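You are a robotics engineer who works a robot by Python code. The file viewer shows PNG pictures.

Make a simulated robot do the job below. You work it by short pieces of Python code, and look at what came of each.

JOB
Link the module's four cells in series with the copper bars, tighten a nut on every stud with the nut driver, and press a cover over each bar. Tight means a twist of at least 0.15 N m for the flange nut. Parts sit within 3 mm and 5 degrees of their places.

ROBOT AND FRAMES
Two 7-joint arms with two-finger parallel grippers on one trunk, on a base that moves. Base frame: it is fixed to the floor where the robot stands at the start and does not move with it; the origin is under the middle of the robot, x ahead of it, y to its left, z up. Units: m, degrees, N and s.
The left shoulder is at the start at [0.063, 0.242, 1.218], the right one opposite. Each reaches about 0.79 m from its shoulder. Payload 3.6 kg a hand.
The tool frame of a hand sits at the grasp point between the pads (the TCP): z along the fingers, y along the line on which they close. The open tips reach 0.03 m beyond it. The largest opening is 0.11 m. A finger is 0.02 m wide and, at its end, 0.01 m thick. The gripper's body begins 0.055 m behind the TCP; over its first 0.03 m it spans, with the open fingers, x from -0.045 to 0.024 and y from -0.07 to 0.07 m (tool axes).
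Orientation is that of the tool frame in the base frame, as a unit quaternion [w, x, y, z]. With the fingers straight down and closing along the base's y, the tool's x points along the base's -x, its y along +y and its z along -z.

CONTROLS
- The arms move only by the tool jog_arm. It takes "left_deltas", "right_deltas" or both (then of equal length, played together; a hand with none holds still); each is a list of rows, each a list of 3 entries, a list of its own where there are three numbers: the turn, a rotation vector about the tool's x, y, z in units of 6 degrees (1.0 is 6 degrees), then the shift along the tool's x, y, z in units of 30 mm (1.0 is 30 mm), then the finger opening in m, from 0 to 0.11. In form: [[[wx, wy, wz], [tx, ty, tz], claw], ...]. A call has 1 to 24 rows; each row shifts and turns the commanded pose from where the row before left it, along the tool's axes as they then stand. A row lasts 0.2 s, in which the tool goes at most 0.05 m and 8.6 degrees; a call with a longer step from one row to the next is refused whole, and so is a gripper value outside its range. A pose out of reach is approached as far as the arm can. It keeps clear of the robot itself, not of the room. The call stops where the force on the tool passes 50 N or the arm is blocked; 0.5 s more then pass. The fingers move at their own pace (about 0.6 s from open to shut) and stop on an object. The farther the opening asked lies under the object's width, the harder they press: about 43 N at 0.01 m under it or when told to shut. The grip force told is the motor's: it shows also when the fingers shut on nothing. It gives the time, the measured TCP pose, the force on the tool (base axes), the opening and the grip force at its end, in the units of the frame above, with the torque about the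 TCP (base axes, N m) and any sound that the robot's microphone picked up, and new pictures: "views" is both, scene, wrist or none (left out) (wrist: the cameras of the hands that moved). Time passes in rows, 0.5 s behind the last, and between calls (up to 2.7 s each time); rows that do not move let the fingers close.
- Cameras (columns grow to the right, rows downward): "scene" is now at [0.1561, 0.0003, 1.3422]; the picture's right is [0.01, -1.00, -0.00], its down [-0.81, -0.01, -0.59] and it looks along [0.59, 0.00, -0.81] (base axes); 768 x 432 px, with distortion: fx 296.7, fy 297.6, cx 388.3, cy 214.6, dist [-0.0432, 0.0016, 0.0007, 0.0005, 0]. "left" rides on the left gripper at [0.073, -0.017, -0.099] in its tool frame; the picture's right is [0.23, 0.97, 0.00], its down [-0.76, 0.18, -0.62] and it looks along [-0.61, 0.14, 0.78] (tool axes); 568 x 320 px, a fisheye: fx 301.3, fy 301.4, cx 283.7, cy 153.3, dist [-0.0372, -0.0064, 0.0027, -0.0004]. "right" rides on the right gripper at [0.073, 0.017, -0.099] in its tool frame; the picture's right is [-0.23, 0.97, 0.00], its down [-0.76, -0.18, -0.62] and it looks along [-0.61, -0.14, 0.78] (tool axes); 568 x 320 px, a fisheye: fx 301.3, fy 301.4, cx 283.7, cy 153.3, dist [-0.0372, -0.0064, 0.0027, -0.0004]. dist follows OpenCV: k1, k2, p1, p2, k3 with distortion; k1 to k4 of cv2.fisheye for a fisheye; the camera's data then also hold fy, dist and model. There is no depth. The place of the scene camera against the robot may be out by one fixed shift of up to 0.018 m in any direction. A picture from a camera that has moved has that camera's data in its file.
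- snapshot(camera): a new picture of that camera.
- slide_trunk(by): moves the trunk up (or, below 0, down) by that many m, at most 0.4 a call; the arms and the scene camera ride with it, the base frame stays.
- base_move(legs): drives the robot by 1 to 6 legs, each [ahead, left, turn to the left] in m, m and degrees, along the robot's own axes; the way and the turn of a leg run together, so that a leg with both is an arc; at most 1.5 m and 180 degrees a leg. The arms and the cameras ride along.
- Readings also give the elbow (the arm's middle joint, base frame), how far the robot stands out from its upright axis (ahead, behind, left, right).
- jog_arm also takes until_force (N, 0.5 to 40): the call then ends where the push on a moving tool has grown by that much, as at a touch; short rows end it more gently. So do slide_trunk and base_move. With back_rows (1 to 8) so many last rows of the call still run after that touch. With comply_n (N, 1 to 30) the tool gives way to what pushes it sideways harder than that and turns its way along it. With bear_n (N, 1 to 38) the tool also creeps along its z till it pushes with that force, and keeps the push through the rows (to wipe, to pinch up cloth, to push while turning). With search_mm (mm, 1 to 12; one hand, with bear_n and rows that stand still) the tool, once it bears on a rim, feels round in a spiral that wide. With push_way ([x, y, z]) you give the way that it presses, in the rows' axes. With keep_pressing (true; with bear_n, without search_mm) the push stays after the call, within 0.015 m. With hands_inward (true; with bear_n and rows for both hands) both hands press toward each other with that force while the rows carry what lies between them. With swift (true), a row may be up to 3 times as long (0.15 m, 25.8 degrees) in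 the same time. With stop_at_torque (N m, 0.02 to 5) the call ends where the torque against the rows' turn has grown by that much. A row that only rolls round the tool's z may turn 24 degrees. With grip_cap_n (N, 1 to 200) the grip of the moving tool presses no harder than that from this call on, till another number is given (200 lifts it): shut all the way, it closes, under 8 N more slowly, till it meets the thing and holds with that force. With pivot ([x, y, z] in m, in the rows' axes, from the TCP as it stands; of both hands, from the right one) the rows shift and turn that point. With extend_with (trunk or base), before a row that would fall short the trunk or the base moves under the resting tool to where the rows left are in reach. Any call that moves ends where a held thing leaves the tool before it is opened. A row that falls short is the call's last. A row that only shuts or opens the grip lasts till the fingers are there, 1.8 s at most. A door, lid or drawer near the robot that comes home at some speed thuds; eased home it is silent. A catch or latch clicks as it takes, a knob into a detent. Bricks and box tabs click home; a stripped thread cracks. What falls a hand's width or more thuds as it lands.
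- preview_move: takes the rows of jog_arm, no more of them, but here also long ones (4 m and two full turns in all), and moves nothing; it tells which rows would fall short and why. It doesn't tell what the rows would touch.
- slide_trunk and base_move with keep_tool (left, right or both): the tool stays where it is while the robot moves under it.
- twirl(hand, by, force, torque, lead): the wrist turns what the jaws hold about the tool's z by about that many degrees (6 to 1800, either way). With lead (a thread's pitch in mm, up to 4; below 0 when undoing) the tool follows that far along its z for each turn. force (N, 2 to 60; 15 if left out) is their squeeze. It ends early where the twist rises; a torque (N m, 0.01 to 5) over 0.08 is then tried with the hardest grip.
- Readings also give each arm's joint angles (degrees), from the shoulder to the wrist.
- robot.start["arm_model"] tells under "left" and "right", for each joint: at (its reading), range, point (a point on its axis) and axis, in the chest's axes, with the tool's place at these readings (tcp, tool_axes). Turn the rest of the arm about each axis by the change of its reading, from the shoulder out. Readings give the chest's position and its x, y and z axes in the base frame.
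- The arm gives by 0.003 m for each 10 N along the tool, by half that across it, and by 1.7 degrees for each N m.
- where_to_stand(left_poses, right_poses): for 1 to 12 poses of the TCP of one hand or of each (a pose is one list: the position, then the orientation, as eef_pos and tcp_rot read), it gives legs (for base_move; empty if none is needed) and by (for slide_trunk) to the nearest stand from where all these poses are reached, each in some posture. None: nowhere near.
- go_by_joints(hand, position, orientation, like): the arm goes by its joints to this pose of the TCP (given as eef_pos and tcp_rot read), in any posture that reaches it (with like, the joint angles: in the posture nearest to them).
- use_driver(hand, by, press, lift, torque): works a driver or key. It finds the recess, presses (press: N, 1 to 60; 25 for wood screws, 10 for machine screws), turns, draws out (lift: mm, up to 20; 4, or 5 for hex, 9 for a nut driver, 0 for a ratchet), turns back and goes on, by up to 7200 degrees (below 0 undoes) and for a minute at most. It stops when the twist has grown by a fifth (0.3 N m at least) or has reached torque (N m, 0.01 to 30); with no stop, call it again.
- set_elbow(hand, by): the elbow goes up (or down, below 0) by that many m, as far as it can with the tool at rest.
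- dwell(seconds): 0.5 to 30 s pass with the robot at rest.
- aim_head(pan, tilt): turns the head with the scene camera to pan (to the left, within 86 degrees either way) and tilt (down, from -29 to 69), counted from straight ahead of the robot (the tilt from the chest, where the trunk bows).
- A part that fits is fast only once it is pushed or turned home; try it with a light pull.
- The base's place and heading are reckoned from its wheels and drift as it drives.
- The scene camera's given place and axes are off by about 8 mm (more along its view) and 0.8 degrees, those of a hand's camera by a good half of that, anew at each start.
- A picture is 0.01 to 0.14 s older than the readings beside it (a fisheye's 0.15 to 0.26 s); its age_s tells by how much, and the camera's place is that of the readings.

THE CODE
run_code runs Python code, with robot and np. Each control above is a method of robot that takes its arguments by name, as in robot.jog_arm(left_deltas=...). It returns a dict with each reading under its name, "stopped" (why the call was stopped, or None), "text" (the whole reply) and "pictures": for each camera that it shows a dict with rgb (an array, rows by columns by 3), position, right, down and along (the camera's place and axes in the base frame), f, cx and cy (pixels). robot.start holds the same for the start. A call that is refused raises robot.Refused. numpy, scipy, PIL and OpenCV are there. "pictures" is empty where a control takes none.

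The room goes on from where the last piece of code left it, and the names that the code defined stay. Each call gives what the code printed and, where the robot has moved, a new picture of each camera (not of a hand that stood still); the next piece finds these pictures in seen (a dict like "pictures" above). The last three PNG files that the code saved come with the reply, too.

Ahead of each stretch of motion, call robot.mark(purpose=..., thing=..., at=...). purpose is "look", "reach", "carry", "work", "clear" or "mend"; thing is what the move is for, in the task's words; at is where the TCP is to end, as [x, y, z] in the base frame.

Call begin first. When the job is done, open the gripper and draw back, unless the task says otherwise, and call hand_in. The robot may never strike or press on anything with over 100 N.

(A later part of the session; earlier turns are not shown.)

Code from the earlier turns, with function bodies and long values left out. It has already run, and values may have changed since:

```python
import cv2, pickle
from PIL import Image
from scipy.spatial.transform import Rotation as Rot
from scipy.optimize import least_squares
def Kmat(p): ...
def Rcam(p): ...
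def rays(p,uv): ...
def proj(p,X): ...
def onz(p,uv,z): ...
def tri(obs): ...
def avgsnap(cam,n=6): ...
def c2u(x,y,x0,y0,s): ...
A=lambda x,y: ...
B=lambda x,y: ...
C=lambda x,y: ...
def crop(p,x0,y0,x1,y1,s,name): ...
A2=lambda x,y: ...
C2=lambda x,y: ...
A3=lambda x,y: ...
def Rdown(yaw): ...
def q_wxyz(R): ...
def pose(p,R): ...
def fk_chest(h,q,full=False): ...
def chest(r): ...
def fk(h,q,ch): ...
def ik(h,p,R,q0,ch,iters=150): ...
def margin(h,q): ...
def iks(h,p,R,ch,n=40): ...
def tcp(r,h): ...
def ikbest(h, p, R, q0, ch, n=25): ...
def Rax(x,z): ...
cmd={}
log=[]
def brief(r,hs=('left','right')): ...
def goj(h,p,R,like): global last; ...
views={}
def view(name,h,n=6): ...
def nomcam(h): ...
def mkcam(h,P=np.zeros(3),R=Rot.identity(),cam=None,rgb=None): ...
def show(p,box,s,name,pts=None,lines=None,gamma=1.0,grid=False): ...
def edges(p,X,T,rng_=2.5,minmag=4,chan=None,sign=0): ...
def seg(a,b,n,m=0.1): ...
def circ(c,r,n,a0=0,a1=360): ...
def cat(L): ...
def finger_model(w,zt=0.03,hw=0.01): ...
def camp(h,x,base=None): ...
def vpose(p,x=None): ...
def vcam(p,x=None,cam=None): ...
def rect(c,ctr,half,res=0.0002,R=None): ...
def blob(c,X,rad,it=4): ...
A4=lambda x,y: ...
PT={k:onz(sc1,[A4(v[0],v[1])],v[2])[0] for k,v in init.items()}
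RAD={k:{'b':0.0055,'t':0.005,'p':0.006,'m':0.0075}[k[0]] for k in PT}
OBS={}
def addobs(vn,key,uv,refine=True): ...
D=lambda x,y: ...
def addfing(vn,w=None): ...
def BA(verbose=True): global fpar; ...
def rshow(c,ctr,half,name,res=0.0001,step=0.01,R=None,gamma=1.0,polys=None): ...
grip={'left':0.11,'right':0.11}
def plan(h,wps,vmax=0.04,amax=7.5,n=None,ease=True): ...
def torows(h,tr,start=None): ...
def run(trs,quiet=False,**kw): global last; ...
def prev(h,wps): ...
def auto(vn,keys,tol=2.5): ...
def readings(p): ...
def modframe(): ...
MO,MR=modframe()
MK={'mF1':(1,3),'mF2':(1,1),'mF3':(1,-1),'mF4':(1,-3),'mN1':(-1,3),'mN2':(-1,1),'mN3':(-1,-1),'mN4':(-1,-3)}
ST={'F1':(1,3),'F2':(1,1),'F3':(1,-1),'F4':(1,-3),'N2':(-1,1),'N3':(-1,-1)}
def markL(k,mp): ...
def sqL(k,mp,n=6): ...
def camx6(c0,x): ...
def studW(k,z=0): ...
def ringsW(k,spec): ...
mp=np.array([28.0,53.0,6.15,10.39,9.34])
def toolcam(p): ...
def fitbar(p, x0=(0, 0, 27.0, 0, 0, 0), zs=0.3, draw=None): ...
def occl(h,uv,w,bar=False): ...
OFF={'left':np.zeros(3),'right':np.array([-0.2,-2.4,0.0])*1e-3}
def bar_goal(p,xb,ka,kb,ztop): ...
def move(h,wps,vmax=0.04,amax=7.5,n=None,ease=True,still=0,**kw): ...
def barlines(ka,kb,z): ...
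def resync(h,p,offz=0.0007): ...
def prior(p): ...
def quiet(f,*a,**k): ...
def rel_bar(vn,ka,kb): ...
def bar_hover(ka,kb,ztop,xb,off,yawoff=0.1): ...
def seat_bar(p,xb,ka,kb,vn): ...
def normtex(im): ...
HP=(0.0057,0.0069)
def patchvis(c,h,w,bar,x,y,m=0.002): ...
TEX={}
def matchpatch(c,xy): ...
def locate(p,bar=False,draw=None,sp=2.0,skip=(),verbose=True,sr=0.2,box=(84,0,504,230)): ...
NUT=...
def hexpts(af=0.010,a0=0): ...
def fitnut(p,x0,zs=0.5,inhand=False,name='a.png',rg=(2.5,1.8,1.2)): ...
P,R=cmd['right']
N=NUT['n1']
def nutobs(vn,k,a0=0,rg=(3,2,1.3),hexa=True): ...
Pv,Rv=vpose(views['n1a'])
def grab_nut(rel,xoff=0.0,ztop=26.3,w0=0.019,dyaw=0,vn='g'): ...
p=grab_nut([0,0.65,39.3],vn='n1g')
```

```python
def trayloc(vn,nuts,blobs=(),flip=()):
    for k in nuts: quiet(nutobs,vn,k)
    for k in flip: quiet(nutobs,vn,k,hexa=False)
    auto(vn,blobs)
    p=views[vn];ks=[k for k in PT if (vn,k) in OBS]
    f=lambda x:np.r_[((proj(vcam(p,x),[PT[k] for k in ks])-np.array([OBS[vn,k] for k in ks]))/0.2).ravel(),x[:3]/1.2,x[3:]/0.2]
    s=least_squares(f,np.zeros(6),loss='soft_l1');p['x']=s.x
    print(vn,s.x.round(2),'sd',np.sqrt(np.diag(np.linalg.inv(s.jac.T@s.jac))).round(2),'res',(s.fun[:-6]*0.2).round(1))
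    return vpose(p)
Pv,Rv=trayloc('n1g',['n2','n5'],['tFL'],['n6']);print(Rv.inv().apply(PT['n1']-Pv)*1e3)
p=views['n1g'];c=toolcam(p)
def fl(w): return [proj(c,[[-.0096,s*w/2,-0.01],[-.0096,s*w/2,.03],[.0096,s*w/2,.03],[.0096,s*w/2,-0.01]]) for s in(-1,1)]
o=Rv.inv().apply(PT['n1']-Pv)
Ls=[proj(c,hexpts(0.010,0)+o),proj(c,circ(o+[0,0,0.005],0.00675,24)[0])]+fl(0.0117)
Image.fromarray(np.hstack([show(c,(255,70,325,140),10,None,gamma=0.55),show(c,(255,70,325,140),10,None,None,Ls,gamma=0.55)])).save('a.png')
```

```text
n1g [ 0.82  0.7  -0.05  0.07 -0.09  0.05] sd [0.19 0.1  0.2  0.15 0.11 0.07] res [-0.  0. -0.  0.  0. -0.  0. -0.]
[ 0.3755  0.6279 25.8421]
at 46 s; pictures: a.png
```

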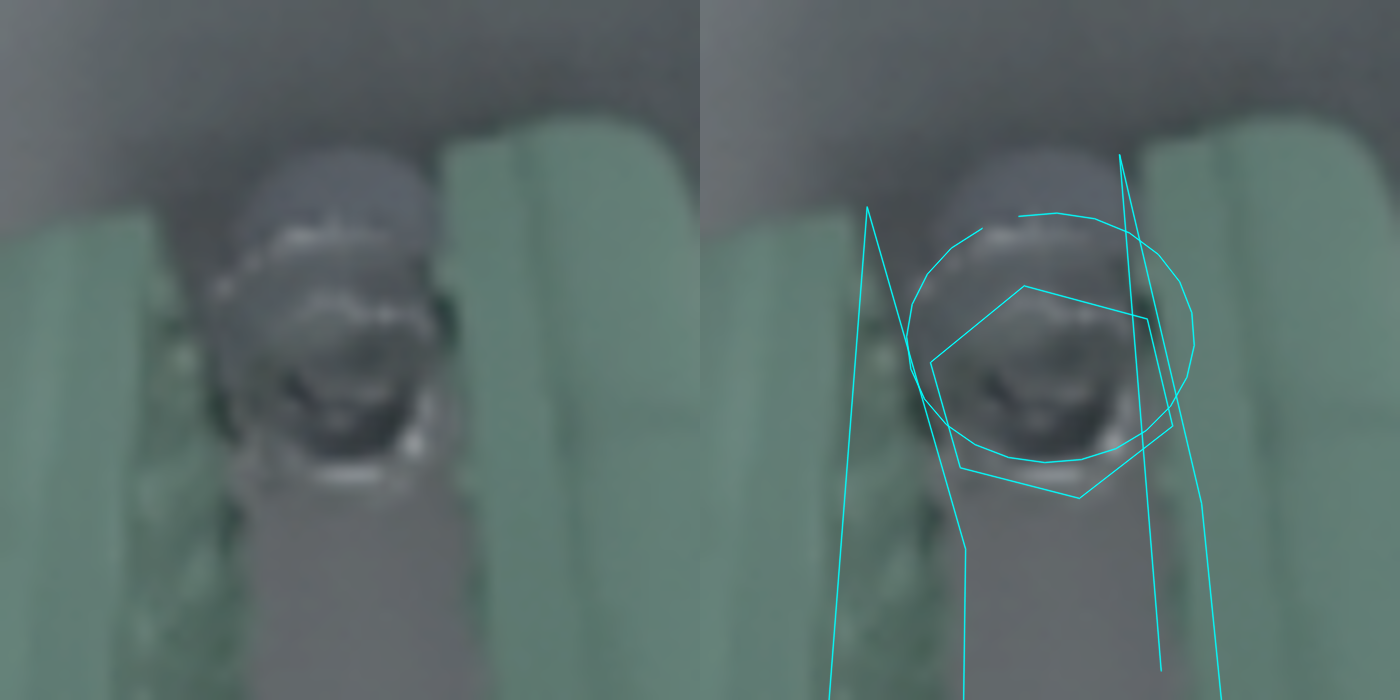

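```python
P,R=cmd['right'];G=P+R.apply([0.0002,0.0004,-0.0012])
robot.mark(purpose="mend",thing="flange nut",at=list(G))
r=run({'right':[(P,R,0.017),(G,R,0.017),(G,R,0.017),(G,R,0.004),(G,R,0.004)]})
p=view('n1h','right',5)
Pv,Rv=trayloc('n1h',['n2','n5'],['tFL'],['n6']);o=Rv.inv().apply(PT['n1']-Pv);print(o*1e3)
def shownut(p,o,name='a.png',extra=[]):
    c=toolcam(p);o=np.array(o)
    Ls=[proj(c,hexpts(0.010,0)+o),proj(c,circ(o,0.003,24)[0][list(range(24))+[0]]),proj(c,circ(o+[0,0,0.0045],0.00675,24)[0][list(range(24))+[0]])]+extra
    u=proj(c,o)[0].round().astype(int);box=(u[0]-32,u[1]-36,u[0]+32,u[1]+28)
    Image.fromarray(np.hstack([show(c,box,11,None,gamma=0.6),show(c,box,11,None,None,Ls,gamma=0.6)])).save(name)
shownut(p,o)
```

```text
t 48.1 stopped None
right [ 0.5369 -0.4005  0.8702] | meas-cmd [ 0.5 -0.3 -0.5] mm [ 0.1 -0.1 -0. ] deg F [0.4, 0.1, 0.2] M [0.0, 0.0, 0.0] w 0.0095 gf 24.4 q [25.3, 61.0, -40.9, 126.1, 93.1, -111.6, -33.2]
   left_mean force : [-0.09, 0.17, -0.16]
   right_mean force : [-0.03, 0.27, -0.18]
   right joints allow a turn about the tool's z of : [200.0, -140.0]
n1h [ 1.   -0.18  0.67  0.1  -0.13 -0.  ] sd [0.2  0.11 0.21 0.16 0.11 0.07] res [-0.1  0.   0.  -0.   0.1 -0.  -0.   0. ]
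[-0.6642 -0.03   27.7601]
at 48 s; pictures: scene, a.png
```

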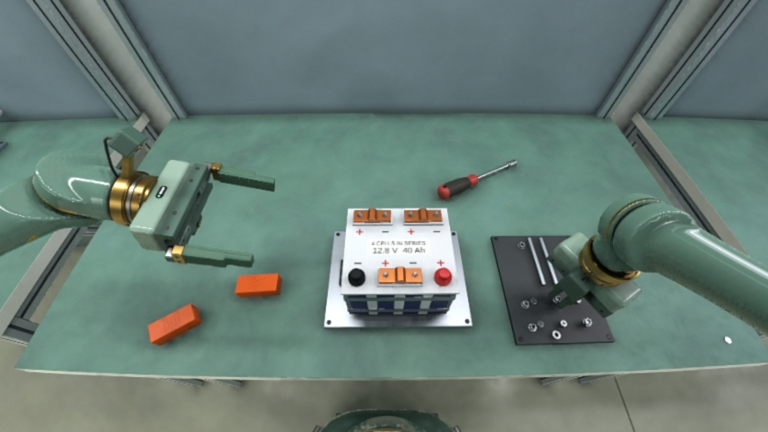

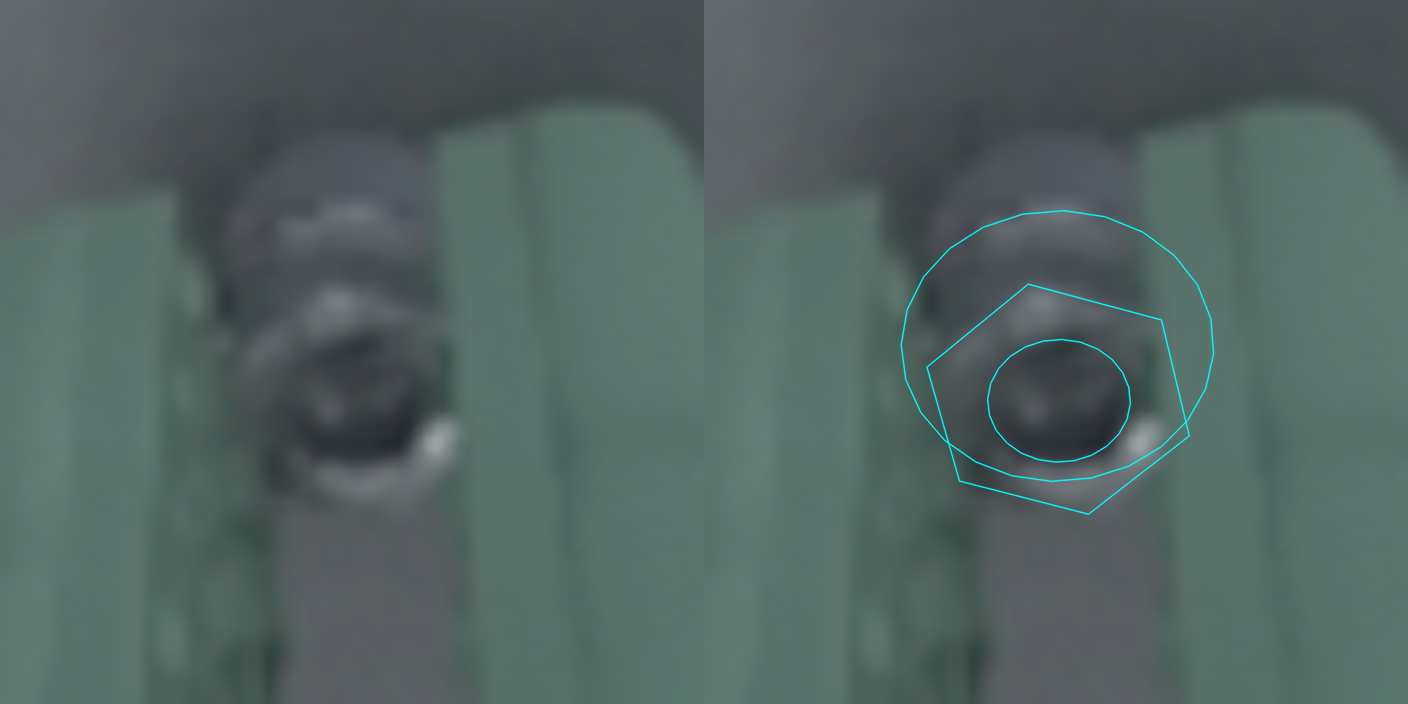

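```python
HN=0.0055
def nut_hover(k,on,yaw,gap,off):
    R=Rdown(yaw);return studW(k,0.0185+gap)-R.apply(np.array(on)+[0,0,HN])-off,R
def nut_goal(p,on,k,gap):
    Pl,Rl=p['loc'];Pc,Rc=p['cmd'];d=studW(k,0.0185+gap)-(Pl+Rl.apply(np.array(on)+[0,0,HN]))
    print('shift',(d*1e3).round(2));return Pc+d
def carry_nut(k,on,yaw,off=np.array([1.0,-1.2,2.2])*1e-3,vn='v'):
    P,R=cmd['right'];Ph,Rh=nut_hover(k,on,yaw,0.003,off)
    robot.mark(purpose="carry",thing="flange nut",at=list(Ph-[0,0,0.003]))
    a=np.array([P[0]+0.15*(Ph[0]-P[0]),P[1]+0.12*(Ph[1]-P[1]),0.965]);b=np.array([P[0]+0.7*(Ph[0]-P[0]),min(-0.245,Ph[1]-0.06),1.015])
    move('right',[(P+[0,0,0.025],R),(a,None),(b,Rh),(Ph+[0,-0.008,0.018],None),(Ph,None)],still=2)
    p=view(vn,'right');OFF['right']=off.copy();locate(p,(-.007,.007,-.007,.007,.026,.034),'b.png');nut_goal(p,on,k,0.003)
    Pl,Rl=p['loc'];st=[proj(toolcam(p),Rl.inv().apply(L-Pl)) for L in ringsW(k,[(0.0185,0.003),(0.011,0.003)])]
    shownut(p,on,'a.png',st);return p
on=o.copy()
p=carry_nut('F4',on,120,vn='n1c')
```

```text
t 50.6 stopped None
right [ 0.6448 -0.1816  0.987 ] | meas-cmd [ 2.3  0.2 -0.4] mm [-0.   0.2 -0. ] deg F [0.2, 0.6, 0.1] M [-0.02, 0.01, -0.02] w 0.0095 gf 24.5 q [69.5, 22.0, -64.5, 103.4, 121.5, -139.6, 5.6]
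   left_mean force : [0.12, -0.38, -0.27]
   right_mean force : [0.49, -0.2, -0.4]
   right joints allow a turn about the tool's z of : [220.0, -190.0]
loc [ 0.59 -0.89  3.15  0.03  0.02  0.03] sd [0.47 0.37 0.67 0.18 0.2  0.16] marks 2 label 0 rms 0.01 max 0.02
shift [ 0.42 -0.33 -0.95]
at 51 s; pictures: scene, right, b.png, a.png
```

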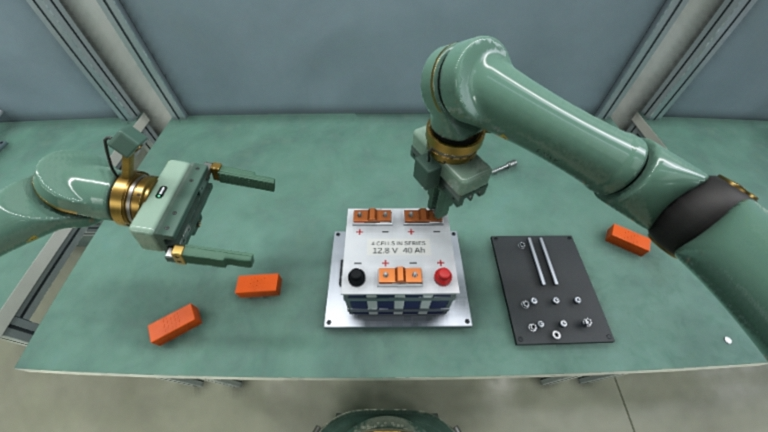

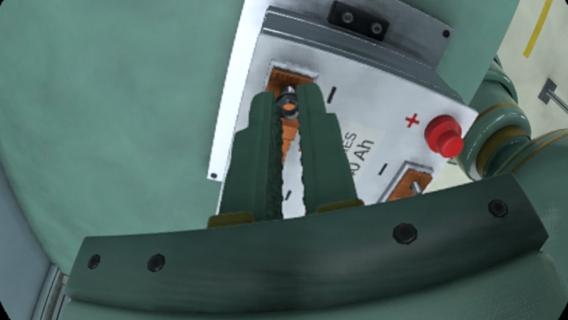

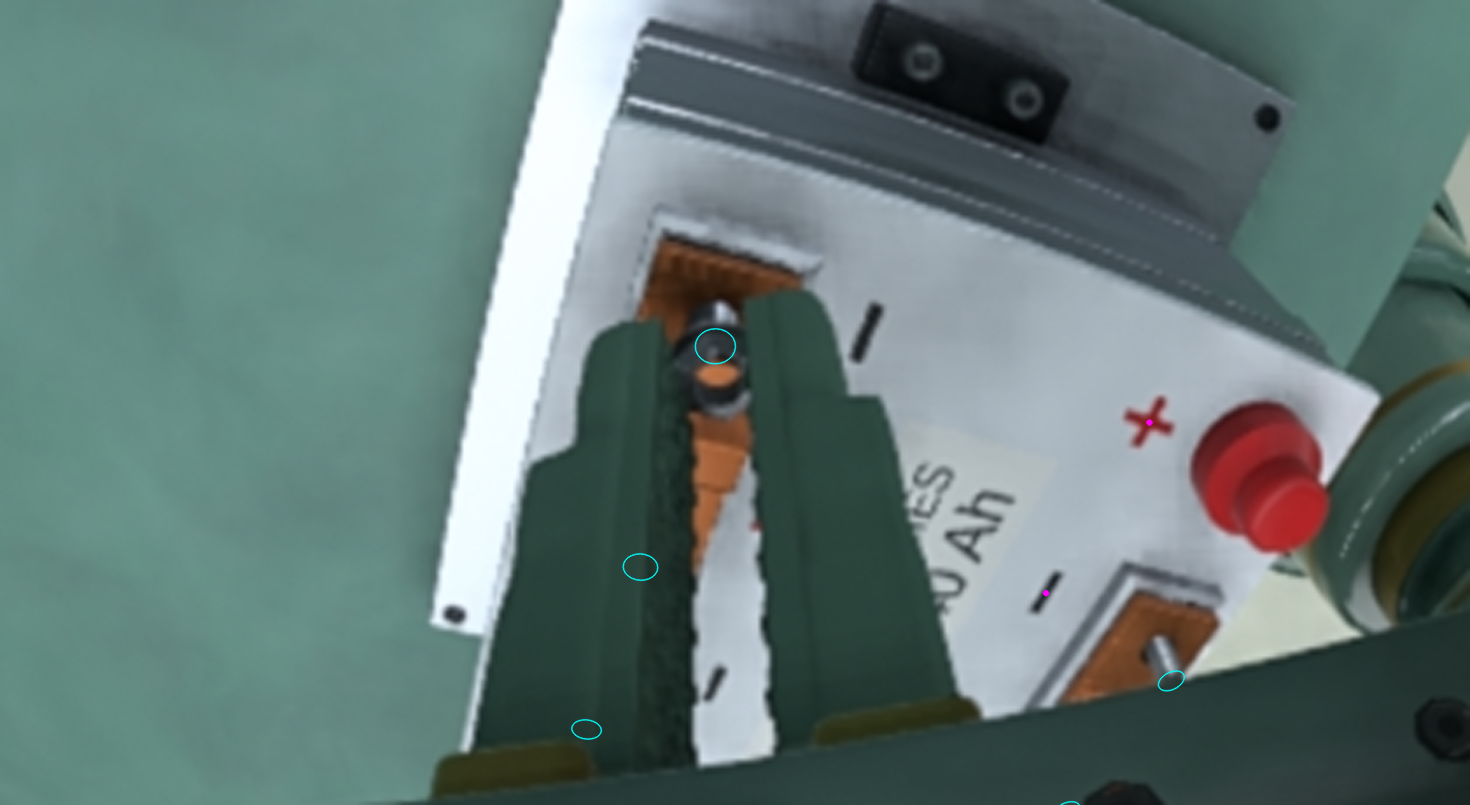

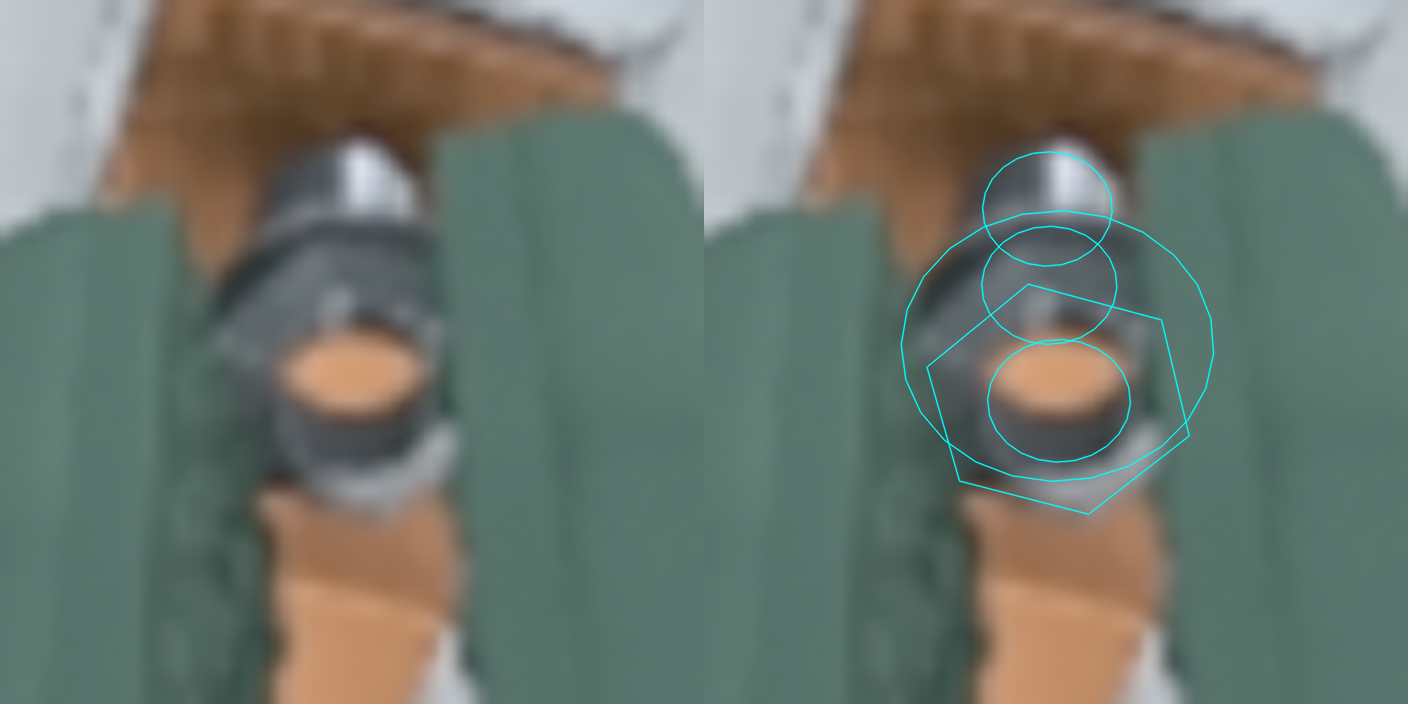

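```python
def fmask(p):
    if '_fm' not in p:
        im=cv2.GaussianBlur(p['rgb'],(0,0),0.8).astype(int)
        g=(im[...,1]-im[...,0]>12)&(im[...,1]-im[...,2]>2)
        g=cv2.morphologyEx(g.astype(np.uint8),cv2.MORPH_OPEN,np.ones((3,3),np.uint8));g=cv2.morphologyEx(g,cv2.MORPH_CLOSE,np.ones((7,7),np.uint8))
        p['_fm']=cv2.dilate(g,np.ones((3,3),np.uint8))
    return p['_fm']
def hidden(p,uv,bar):
    uv=np.array(uv).reshape(-1,2);m=fmask(p).copy();c=mkcam(p['hand'])
    for b in [(-.045,.024,-.07,.07,-.085,-.055)]+([(-.031,.031,-.011,.011,.026,.03)] if bar is True else [] if bar is False else [bar] if np.isscalar(bar[0]) else list(bar)):
        G=np.array([[x,y,z] for x in np.linspace(b[0],b[1],3) for y in np.linspace(b[2],b[3],9) for z in np.linspace(b[4],b[5],7)])
        if b[5]<-0.05:
            top=proj(c,[[.024,y,-.055] for y in np.linspace(-.07,.07,15)]);poly=np.vstack([top,[[567,319],[0,319]]]) if top[0,0]<top[-1,0] else np.vstack([top,[[0,319],[567,319]]])
            cv2.fillPoly(m,[poly.round().astype(np.int32)],1)
        else: cv2.fillConvexPoly(m,cv2.convexHull(proj(c,G).round().astype(np.int32)),1)
    out=(uv[:,0]<1)|(uv[:,1]<1)|(uv[:,0]>566)|(uv[:,1]>318);u=np.clip(np.round(uv).astype(int),0,[567,319])
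    return out|(m[u[:,1],u[:,0]]>0)
def ismin(k): return k in('mF2','mF4','mN1','mN3')
def markobs(p,c,k,bar):
    W0=MO+MR.apply(markL(k,mp));W=W0.copy();half=(0.0032,0.0068) if ismin(k) else (0.0068,0.0068)
    for it in range(5):
        hh=half if it>1 else (half[0]+0.0012,half[1]+0.0008)
        im,G,uv=rect(c,W,hh,0.0002,MR);hid=hidden(p,uv[::3,::3].reshape(-1,2),bar)
        if it>1 and hid.mean()>0.02: return None
        if hid.mean()>0.2: return None
        ok=~(cv2.resize(hid.reshape(uv[::3,::3].shape[:2]).astype(np.uint8),im.shape[1::-1],interpolation=cv2.INTER_NEAREST)>0)
        g=im[...,1].astype(float);bg=np.percentile(g[ok],75);e=(bg-g)*ok;mx=np.percentile(e,97)
        if mx<20: return None
        w=np.clip((e/mx-0.3)/0.3,0,1);W=(G*w[...,None]).sum((0,1))/w.sum()
    return W0,proj(c,W)[0]
def locate(p,bar=False,draw=None,sp=2.0,skip=(),verbose=True,sr=0.2,box=(84,0,504,230)):
    h=p['hand'];Pc,Rc=p['cmd'];x=np.r_[OFF[h]*1e3,0,0,0];x0=x.copy()
    base=vcam(p)
    def cam(x):
        d=mkcam(h,Pc+x[:3]*1e-3,Rot.from_rotvec(np.radians(x[3:]))*Rc,rgb=p['rgb']);d['_sp']=base['_sp'];return d
    for it in range(4):
        c=cam(x);ms=[];mu=[];sg=[]
        for k in MK:
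            if k in skip: continue
            o=markobs(p,c,k,bar)
            if o is not None and np.linalg.norm(o[1]-proj(c,o[0])[0])<(9 if it==0 else 2): ms.append(o[0]);mu.append(o[1]);sg.append(0.15)
        nm=len(ms)
        for xy in TEX:
            ring=np.array([[xy[0]+a*HP[0],xy[1]+b*HP[1],0] for a in np.linspace(-1,1,5) for b in np.linspace(-1,1,5)])
            if not hidden(p,proj(c,MO+MR.apply(ring)),bar).any():
                o=matchpatch(c,xy)
                if o is not None: ms.append(o[0]);mu.append(o[1]);sg.append(0.25)
        if not ms: print('no landmarks');return None
        def f(x): return np.r_[((proj(cam(x),ms)-np.array(mu))/np.array(sg)[:,None]).ravel(),(x[:3]-x0[:3])/sp,x[3:]/sr]
        s=least_squares(f,x,loss='soft_l1');x=s.x
    sd=np.sqrt(np.diag(np.linalg.inv(s.jac.T@s.jac)));c=cam(x);e=proj(c,ms)-np.array(mu)
    if verbose: print('loc',x.round(2),'sd',sd.round(2),'marks',nm,'label',len(ms)-nm,'rms',e.std().round(2),'max',np.abs(e).max().round(2))
    p['loc']=(Pc+x[:3]*1e-3,Rot.from_rotvec(np.radians(x[3:]))*Rc);p['loccam']=c;OFF[h]=x[:3]*1e-3
    if draw: show(c,box,3.5,draw,np.array(mu),[proj(c,L) for k in ST for L in ringsW(k,[(0.0185,0.0028)])])
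    return p['loc']
NB=(-.007,.007,-.007,.007,.026,.034)
p=views['n1c'];locate(p,NB,'b.png');nut_goal(p,on,'F4',0.003)
Pl,Rl=p['loc'];st=[proj(toolcam(p),Rl.inv().apply(L-Pl)) for L in ringsW('F4',[(0.0185,0.003),(0.011,0.003)])]
shownut(p,on,'a.png',st+[proj(toolcam(p),circ(on+[0,0,0.0055],0.003,24)[0])])
```

```text
loc [ 0.83 -0.99  3.44 -0.    0.02  0.04] sd [0.43 0.37 0.61 0.18 0.19 0.16] marks 2 label 1 rms 0.07 max 0.17
shift [ 0.19 -0.21 -1.24]
at 51 s; pictures: b.png, a.png
```

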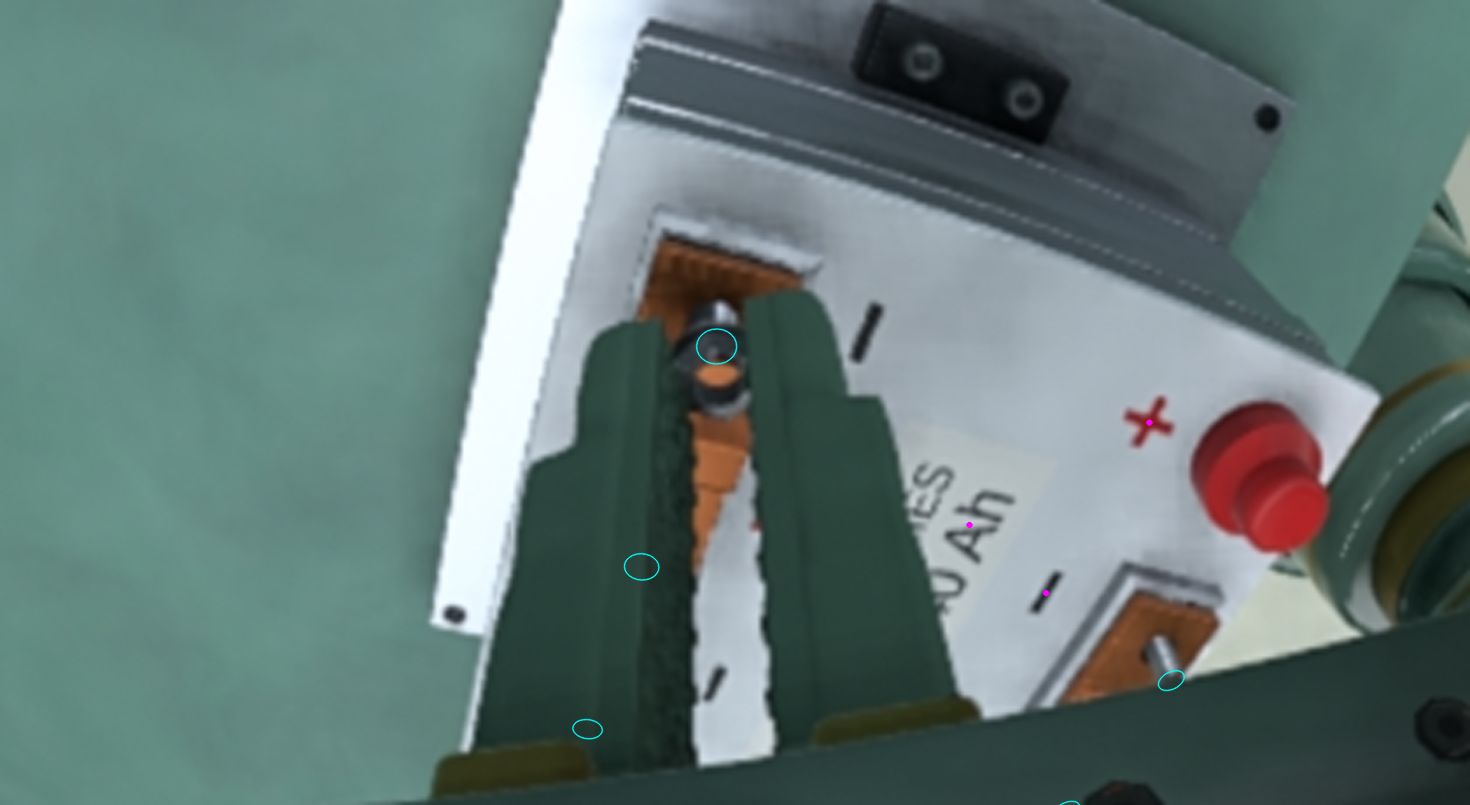

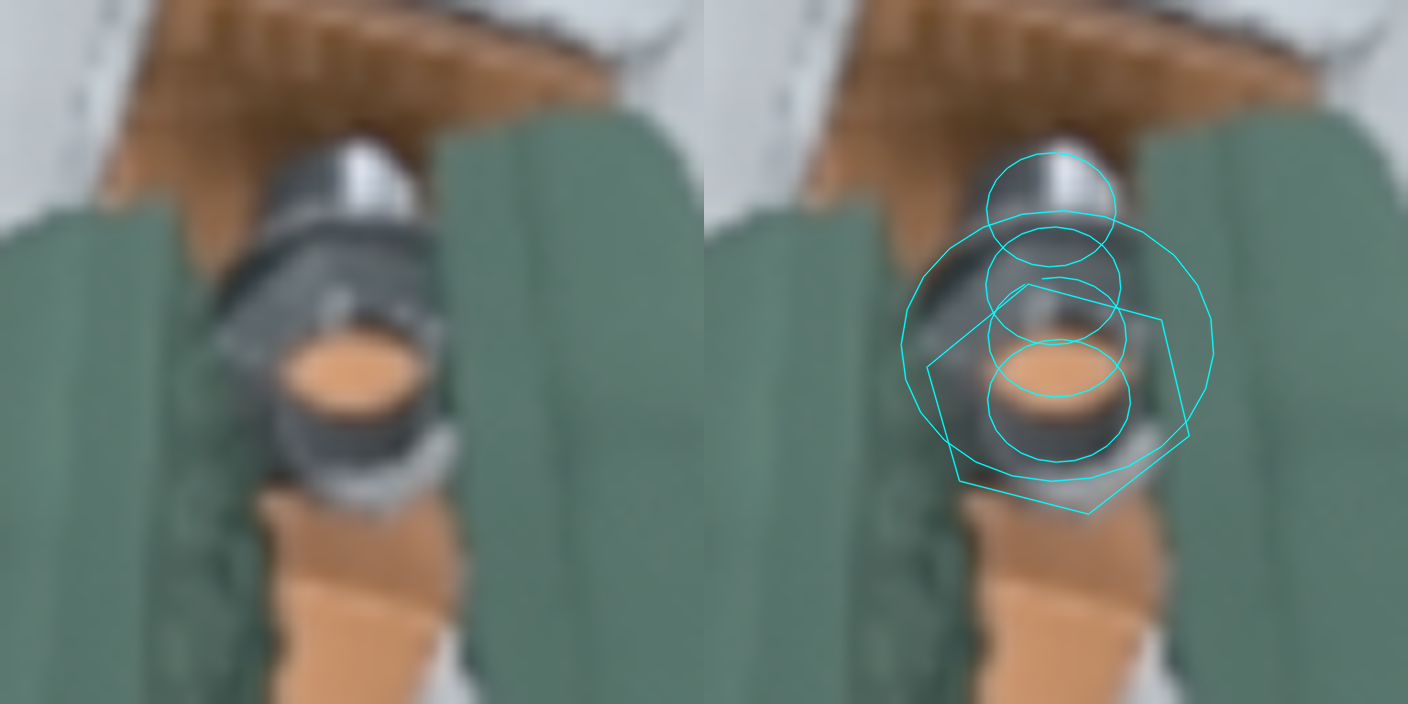

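```python
def markedges(k,L=0.0052,t=0.001):
    o=markL(k,mp)
    if ismin(k): C=[[t,L],[t,-L],[-t,-L],[-t,L]];ns=[6,1,6,1]
    else:
        C=[[L,t],[L,-t],[t,-t],[t,-L],[-t,-L],[-t,-t],[-L,-t],[-L,t],[-t,t],[-t,L],[t,L],[t,t]];ns=[0,2,2,0,2,2,0,2,2,0,2,2]
    C=[o+[a,b,0] for a,b in C];out=[]
    for i,n in enumerate(ns):
        if n==1: out.append(seg(C[i],C[(i+1)%len(C)],2,0.45))
        elif n: out.append(seg(C[i],C[(i+1)%len(C)],n,0.15 if n>2 else 0.35))
    return cat(out)
def locate(p,bar=False,draw=None,sp=2.0,skip=(),verbose=True,sr=0.2,box=(84,0,504,230)):
    h=p['hand'];Pc,Rc=p['cmd'];x=np.r_[OFF[h]*1e3,0,0,0];x0=x.copy()
    base=vcam(p)
    def cam(x):
        d=mkcam(h,Pc+x[:3]*1e-3,Rot.from_rotvec(np.radians(x[3:6]))*Rc,rgb=p['rgb']);d['_sp']=base['_sp'];return d
    for it in range(5):
        c=cam(x);ms=[];mu=[];sg=[];rest=[]
        for k in MK:
            if k in skip: continue
            o=markobs(p,c,k,bar)
            if o is not None and np.linalg.norm(o[1]-proj(c,o[0])[0])<(9 if it==0 else 2): ms.append(o[0]);mu.append(o[1]);sg.append(0.15)
            else: rest.append(k)
        nm=len(ms);i=[]
        for xy in TEX:
            ring=np.array([[xy[0]+a*HP[0],xy[1]+b*HP[1],0] for a in np.linspace(-1,1,5) for b in np.linspace(-1,1,5)])
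            if not hidden(p,proj(c,MO+MR.apply(ring)),bar).any():
                o=matchpatch(c,xy)
                if o is not None: ms.append(o[0]);mu.append(o[1]);sg.append(0.25)
        if rest and (it>0 or not ms):
            X,T=cat([markedges(k) for k in rest]);X=MO+MR.apply(X);T=MR.apply(T);Nn=np.cross(T,[0,0,1])
            v=~(hidden(p,proj(c,X+0.001*Nn),bar)|hidden(p,proj(c,X-0.001*Nn),bar));Xv=X[v]
            if v.any():
                # outward normal sign from the geometry: dark inside
                u=proj(c,X[v]);t=proj(c,X[v]+1e-4*T[v])-u;no=proj(c,X[v]+1e-4*np.cross([0,0,1],T[v]))-u
                sgn=np.sign(np.median(t[:,1]*no[:,0]-t[:,0]*no[:,1]))
                i,uv,n,mg=edges(c,Xv,T[v],2.2 if it<3 else 1.4,15,chan=[0,1,0],sign=sgn)
        if not ms and len(i)<6: print('no landmarks');return None
        def f(x):
            c=cam(x);R=[((proj(c,ms)-np.array(mu))/np.array(sg)[:,None]).ravel()] if ms else []
            if len(i): R.append(((proj(c,Xv[i])-uv)*n).sum(1)/0.4)
            return np.concatenate(R+[(x[:3]-x0[:3])/sp,x[3:]/sr])
        s=least_squares(f,x,loss='soft_l1');x=s.x
    sd=np.sqrt(np.diag(np.linalg.inv(s.jac.T@s.jac)));c=cam(x);e=proj(c,ms)-np.array(mu) if ms else np.zeros(1)
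    if verbose: print('loc',x.round(2),'sd',sd.round(2),'marks',nm,'label',len(ms)-nm,'rms',e.std().round(2),'edges',len(i),np.std(s.fun[2*len(ms):-6]*.4).round(2) if len(i) else '')
    p['loc']=(Pc+x[:3]*1e-3,Rot.from_rotvec(np.radians(x[3:]))*Rc);p['loccam']=c;OFF[h]=x[:3]*1e-3
    if draw: show(c,box,3.5,draw,np.vstack(([np.array(mu)] if ms else [])+([uv] if len(i) else [])),[proj(c,L) for k in ST for L in ringsW(k,[(0.0185,0.0028)])])
    return p['loc']
p=views['n1c'];OFF['right']=np.array([1.0,-1.2,2.2])*1e-3;locate(p,NB,'b.png');nut_goal(p,on,'F4',0.003)
```

```text
loc [ 1.26 -1.15  3.59 -0.02  0.17  0.07] sd [0.19 0.23 0.4  0.15 0.18 0.08] marks 2 label 1 rms 0.06 edges 32 0.17
shift [-0.16 -0.04 -1.39]
at 51 s; pictures: b.png
```

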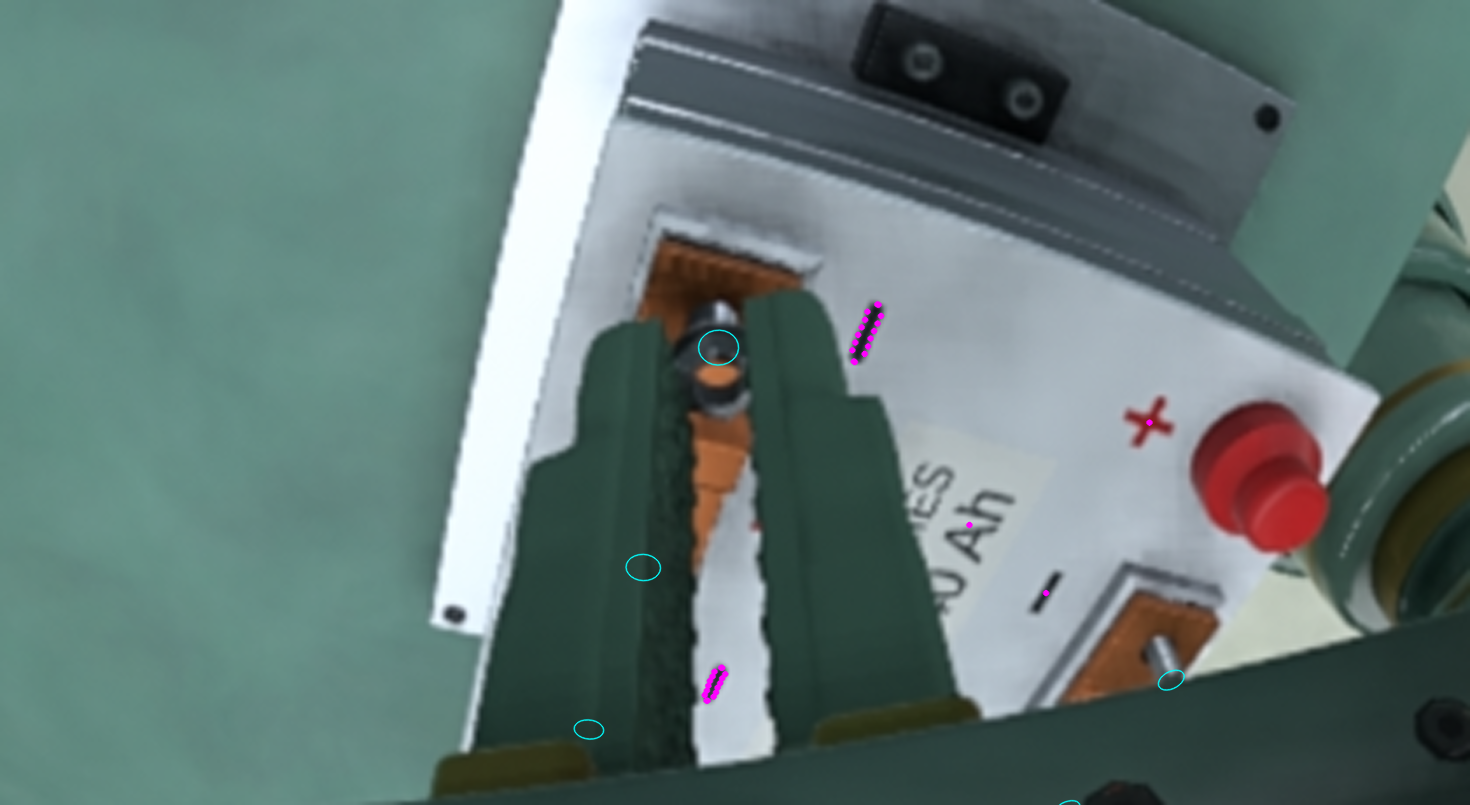

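```python
def set_nut(p,on,k,vn,depth=(0,1.2,2.4,3.6,4.8,6.0),F=3,bias=np.array([-0.0003,0,0]),h='right'):
    G=nut_goal(p,on,k,0.002)+bias;R=cmd[h][1];offz=OFF[h][2]
    r=run({h:[(G-[0,0,d*1e-3],R,grip[h]) for d in depth]},until_force=F)
    q=view(vn,h);locate(q,NB,'b.png',sp=4);nut_goal(q,on,k,0.0)
    Pl,Rl=q['loc'];st=[proj(toolcam(q),Rl.inv().apply(L-Pl)) for L in ringsW(k,[(0.0185,0.003),(0.011,0.003)])]
    shownut(q,on,'a.png',st)
    if r['stopped']: resync(h,q,offz)
    print('readings-loc',((readings(q)-q['loc'][0])*1e3).round(1).tolist())
    return q
q=set_nut(p,on,'F4','n1d')
```

```text
shift [-0.16 -0.04 -2.39]
t 52.1 stopped stopped in row 5 (right hand): the force on the tool changed by as much as was asked; the commanded pose now lies on the row's line, as far along as the tool got
right [ 0.6431 -0.1825  0.9813] | meas-cmd [ 1.  -0.6  2.3] mm [ 0.1  0.1 -0. ] deg F [0.0, -2.2, 1.8] M [-0.03, -0.02, 0.04] w 0.0095 gf 23.9 q [68.6, 22.0, -64.3, 103.4, 120.2, -139.2, 5.0]
   right joints allow a turn about the tool's z of : [220.0, -190.0]
   stopped in row 5 (right hand) : the force on the tool changed by as much as was asked; the commanded pose now lies on the row's line, as far along as the tool got
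loc [ 1.42 -0.92  4.7   0.05  0.1   0.17] sd [0.16 0.23 0.4  0.16 0.17 0.08] marks 2 label 0 rms 0.09 edges 32 0.16
shift [ 0.09 -0.27  2.89]
readings-loc [[-0.4, 0.3, -2.4], [-0.7, 2.8, -1.7], [-0.5, 0.9, -1.3]]
at 52 s; pictures: scene, right, b.png, a.png
```

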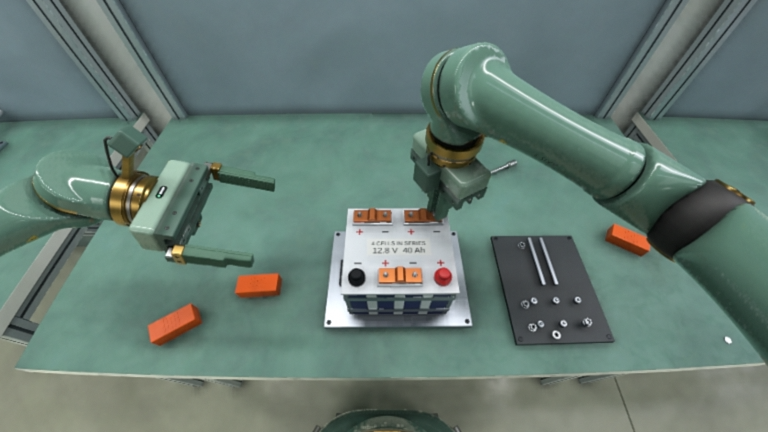

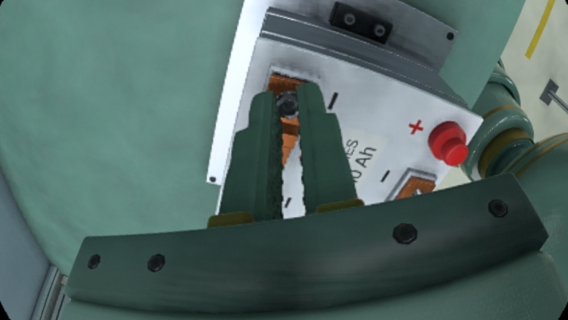

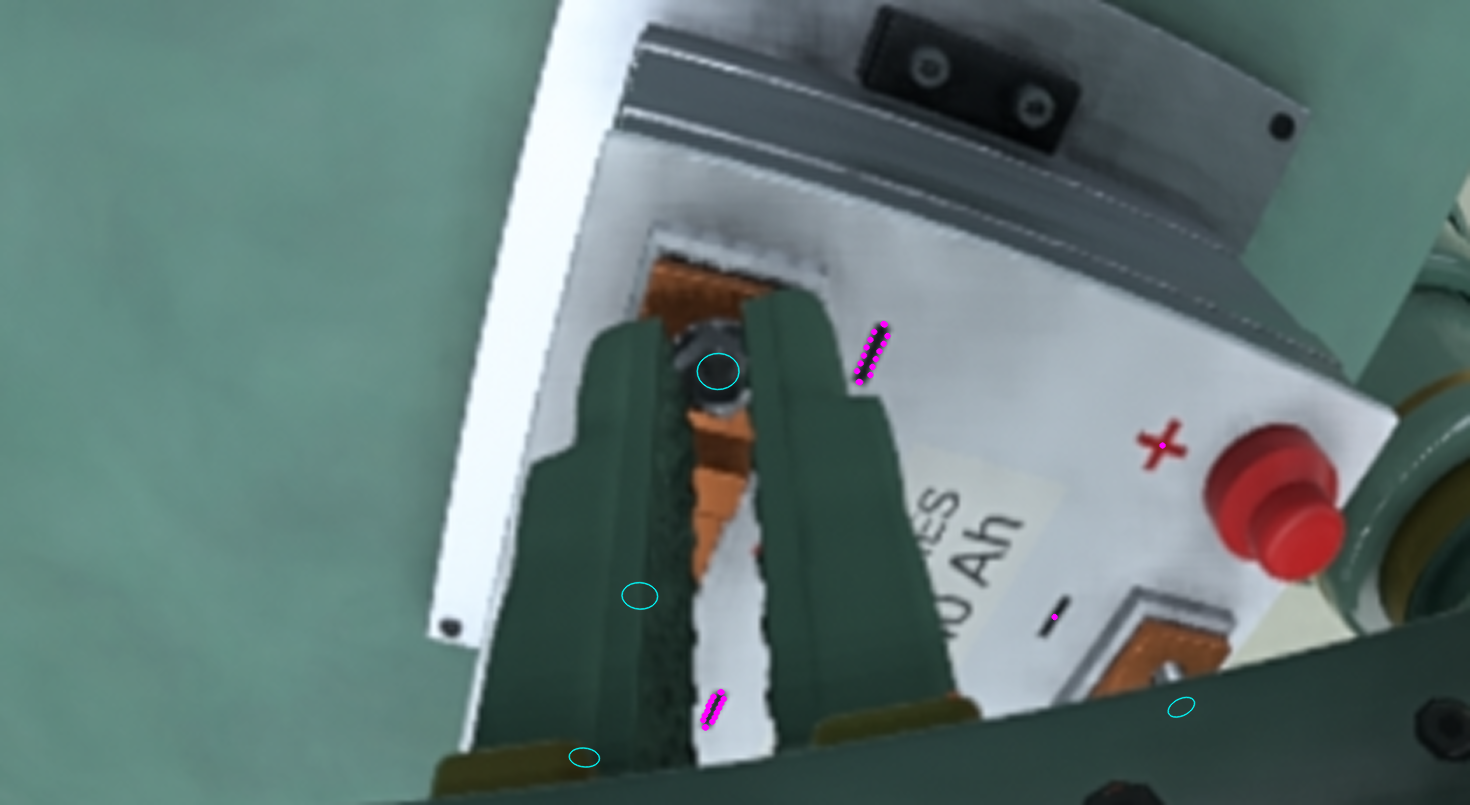

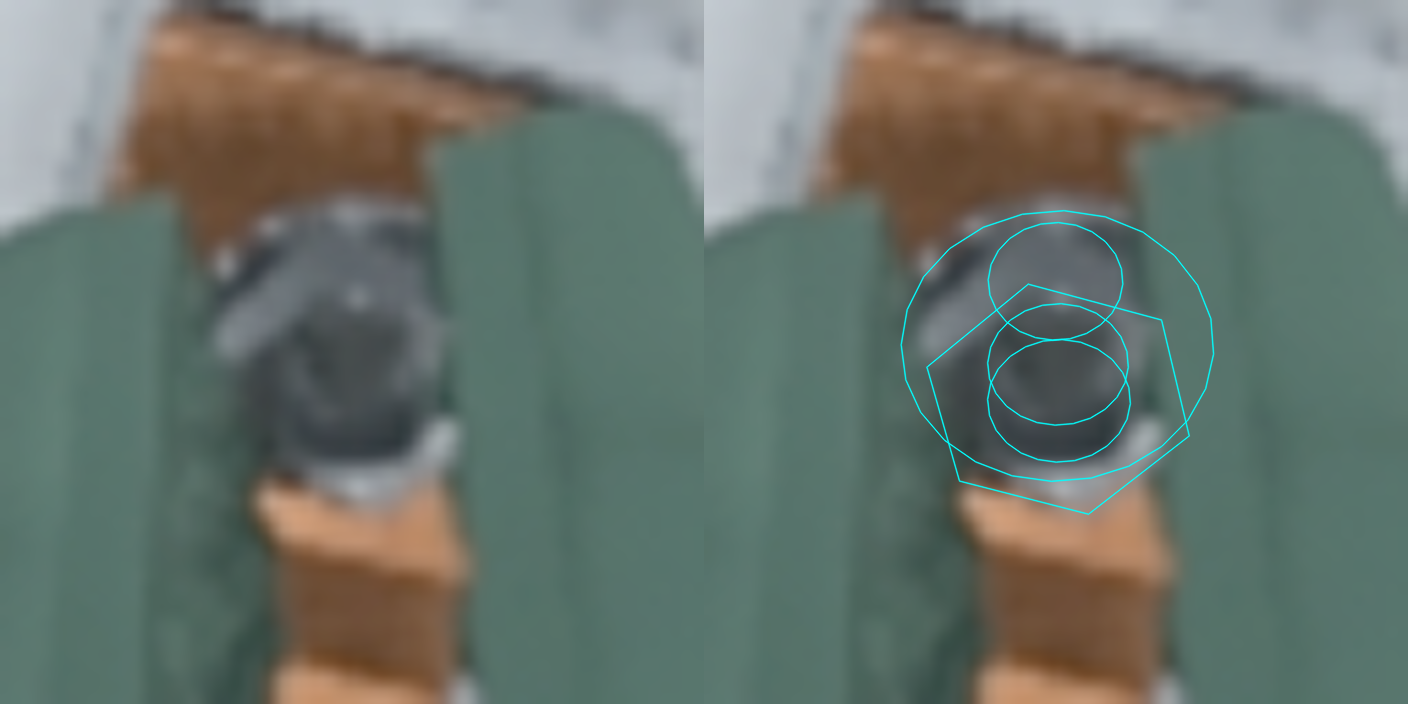

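```python
robot.mark(purpose="work",thing="flange nut",at=list(cmd['right'][0]-[0,0,0.002]))
r=robot.twirl(hand='right',by=720,force=15,lead=1.0);last=r;log.append(r)
print(r['text'])
def yaw_of(R): 
    v=R.apply([-1,0,0]);return np.degrees(np.arctan2(v[1],v[0]))
Pm,Rm=tcp(r,'right');print(Pm-cmd['right'][0],yaw_of(Rm),Rm.apply([0,0,1]))
```

```text
t: 98.5
left_eef_pos: [0.5808, 0.0901, 1.0291]
left_tcp_rot: [0.422, 0.569, -0.566, 0.422]
left_wrist_force: [-1.0, -0.2, -0.4]
left_mean force: [-0.14, -0.11, 0.03]
left_moment: [-0.02, 0.02, 0.0]
left_grip_width: 0.1099
left_finger_force: 0.0
left_joint angles: [42.4, 72.6, -53.5, 115.3, -50.4, 58.3, -102.4]
left_elbow: [0.3431, 0.4307, 1.1357]
right_eef_pos: [0.6425, -0.1812, 0.9816]
right_tcp_rot: [-0.001, 0.862, -0.506, 0.004]
right_wrist_force: [0.7, 0.0, 0.0]
right_mean force: [0.51, 0.05, -0.15]
right_moment: [0.01, 0.01, 0.02]
right_grip_width: 0.0165
right_finger_force: 0.0
right_joint angles: [95.2, 26.0, -97.1, 103.9, 116.9, -99.6, -10.3]
right_elbow: [0.5529, -0.4578, 1.2082]
trunk travel left (down, up): [-0.336, 0.427]
robot x, y, heading: [0.2018, -0.1043, 0.1]
stands out: [0.504, 0.321, 0.605, 0.412]
chest position: [0.2413, -0.1015, 1.2232]
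chest axes: [[0.9931, -0.0013, -0.1174], [0.0013, 1.0, -0.0001], [0.1174, 0.0, 0.9931]]
head pan, tilt: [0.4, 53.8]
fingers rolled: 720.0
strokes: 7
[0.0004 0.0007 0.0015] 119.17256397850304 [ 0.0079 -0.0023 -1.    ]
at 99 s; pictures: scene, right
```

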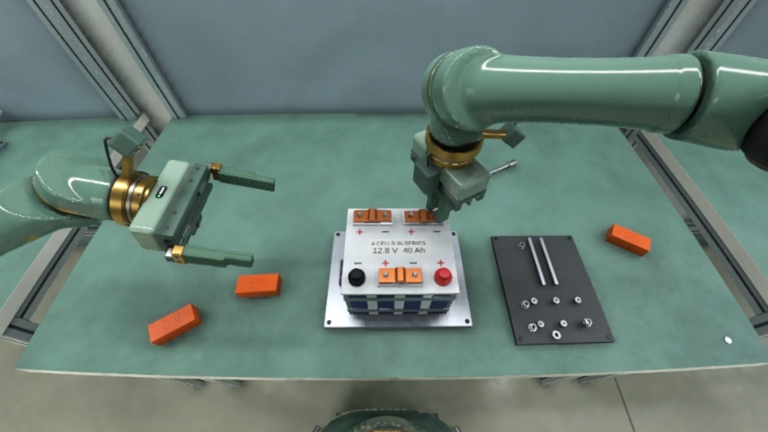

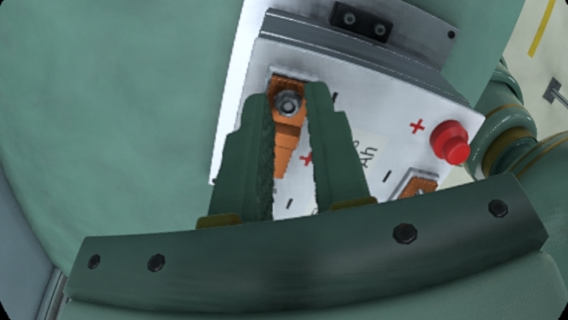

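```python
grip['right']=0.0165
p=view('n1e','right');locate(p,NB,'b.png',sp=4,sr=0.5);Pl,Rl=p['loc']
print(((readings(p)-Pl)*1e3).round(1).tolist())
def nut_on_stud(p,k,z0=0.019,name='a.png'):
    Pl,Rl=p['loc'];c=p['loccam'];best=[]
    def model(x):
        H=hexpts(0.010,x[1]);X,T=cat([seg(H[i],H[i+1],6,0.15) for i in range(6)])
        return X+studW(k,x[0]*1e-3)+[x[2]*1e-3,x[3]*1e-3,0],T
    for z in (z0-0.002,z0,z0+0.002):
      for a in range(0,60,15):
        x=np.array([z*1e3,a,0,0])
        for rg in (2.5,1.8,1.2):
            X,T=model(x);i,uv,n,mg=edges(c,X,T,rg,6)
            f=lambda x:np.r_[((proj(c,model(x)[0][i])-uv)*n).sum(1)/0.3,x[2:]/0.05]
            s=least_squares(f,x,loss='cauchy');x=s.x
        best.append((np.sum(np.minimum(mg,40)*np.exp(-s.fun[:len(i)]**2/2)),x))
    sc_,x=max(best,key=lambda b:b[0]);print('nut top',x.round(2),round(sc_))
    o=studW(k,x[0]*1e-3);u=proj(c,o)[0].round().astype(int);box=(max(u[0]-32,0),max(u[1]-36,0),u[0]+32,u[1]+28)
    Ls=[proj(c,hexpts(0.010,x[1])+o)]+[proj(c,L) for L in ringsW(k,[(0.0185,0.0024),(x[0]*1e-3-0.0045,0.00675)])]
    Image.fromarray(np.hstack([show(c,box,11,None,gamma=0.7),show(c,box,11,None,None,Ls,gamma=0.7)])).save(name);return x
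nut_on_stud(p,'F4')
pl=view('l5','left');locate(pl,skip=('mF4',));show(pl['loccam'],(205,0,275,35),16,'c.png');
```

```text
loc [ 0.84 -0.76  2.89 -0.08 -0.21 -0.69] sd [0.26 0.25 0.42 0.21 0.21 0.13] marks 3 label 0 rms 0.05 edges 14 0.21
[[-0.4, 1.4, -1.4], [-1.4, 2.1, -1.6], [-0.9, 1.4, -0.9]]
nut top [17.86 25.72  1.41  0.  ] 360
loc [ 0.28  0.79  0.73 -0.08  0.09  0.23] sd [0.45 0.52 0.73 0.13 0.16 0.09] marks 7 label 8 rms 0.18 edges 0
at 99 s; pictures: b.png, a.png, c.png
```

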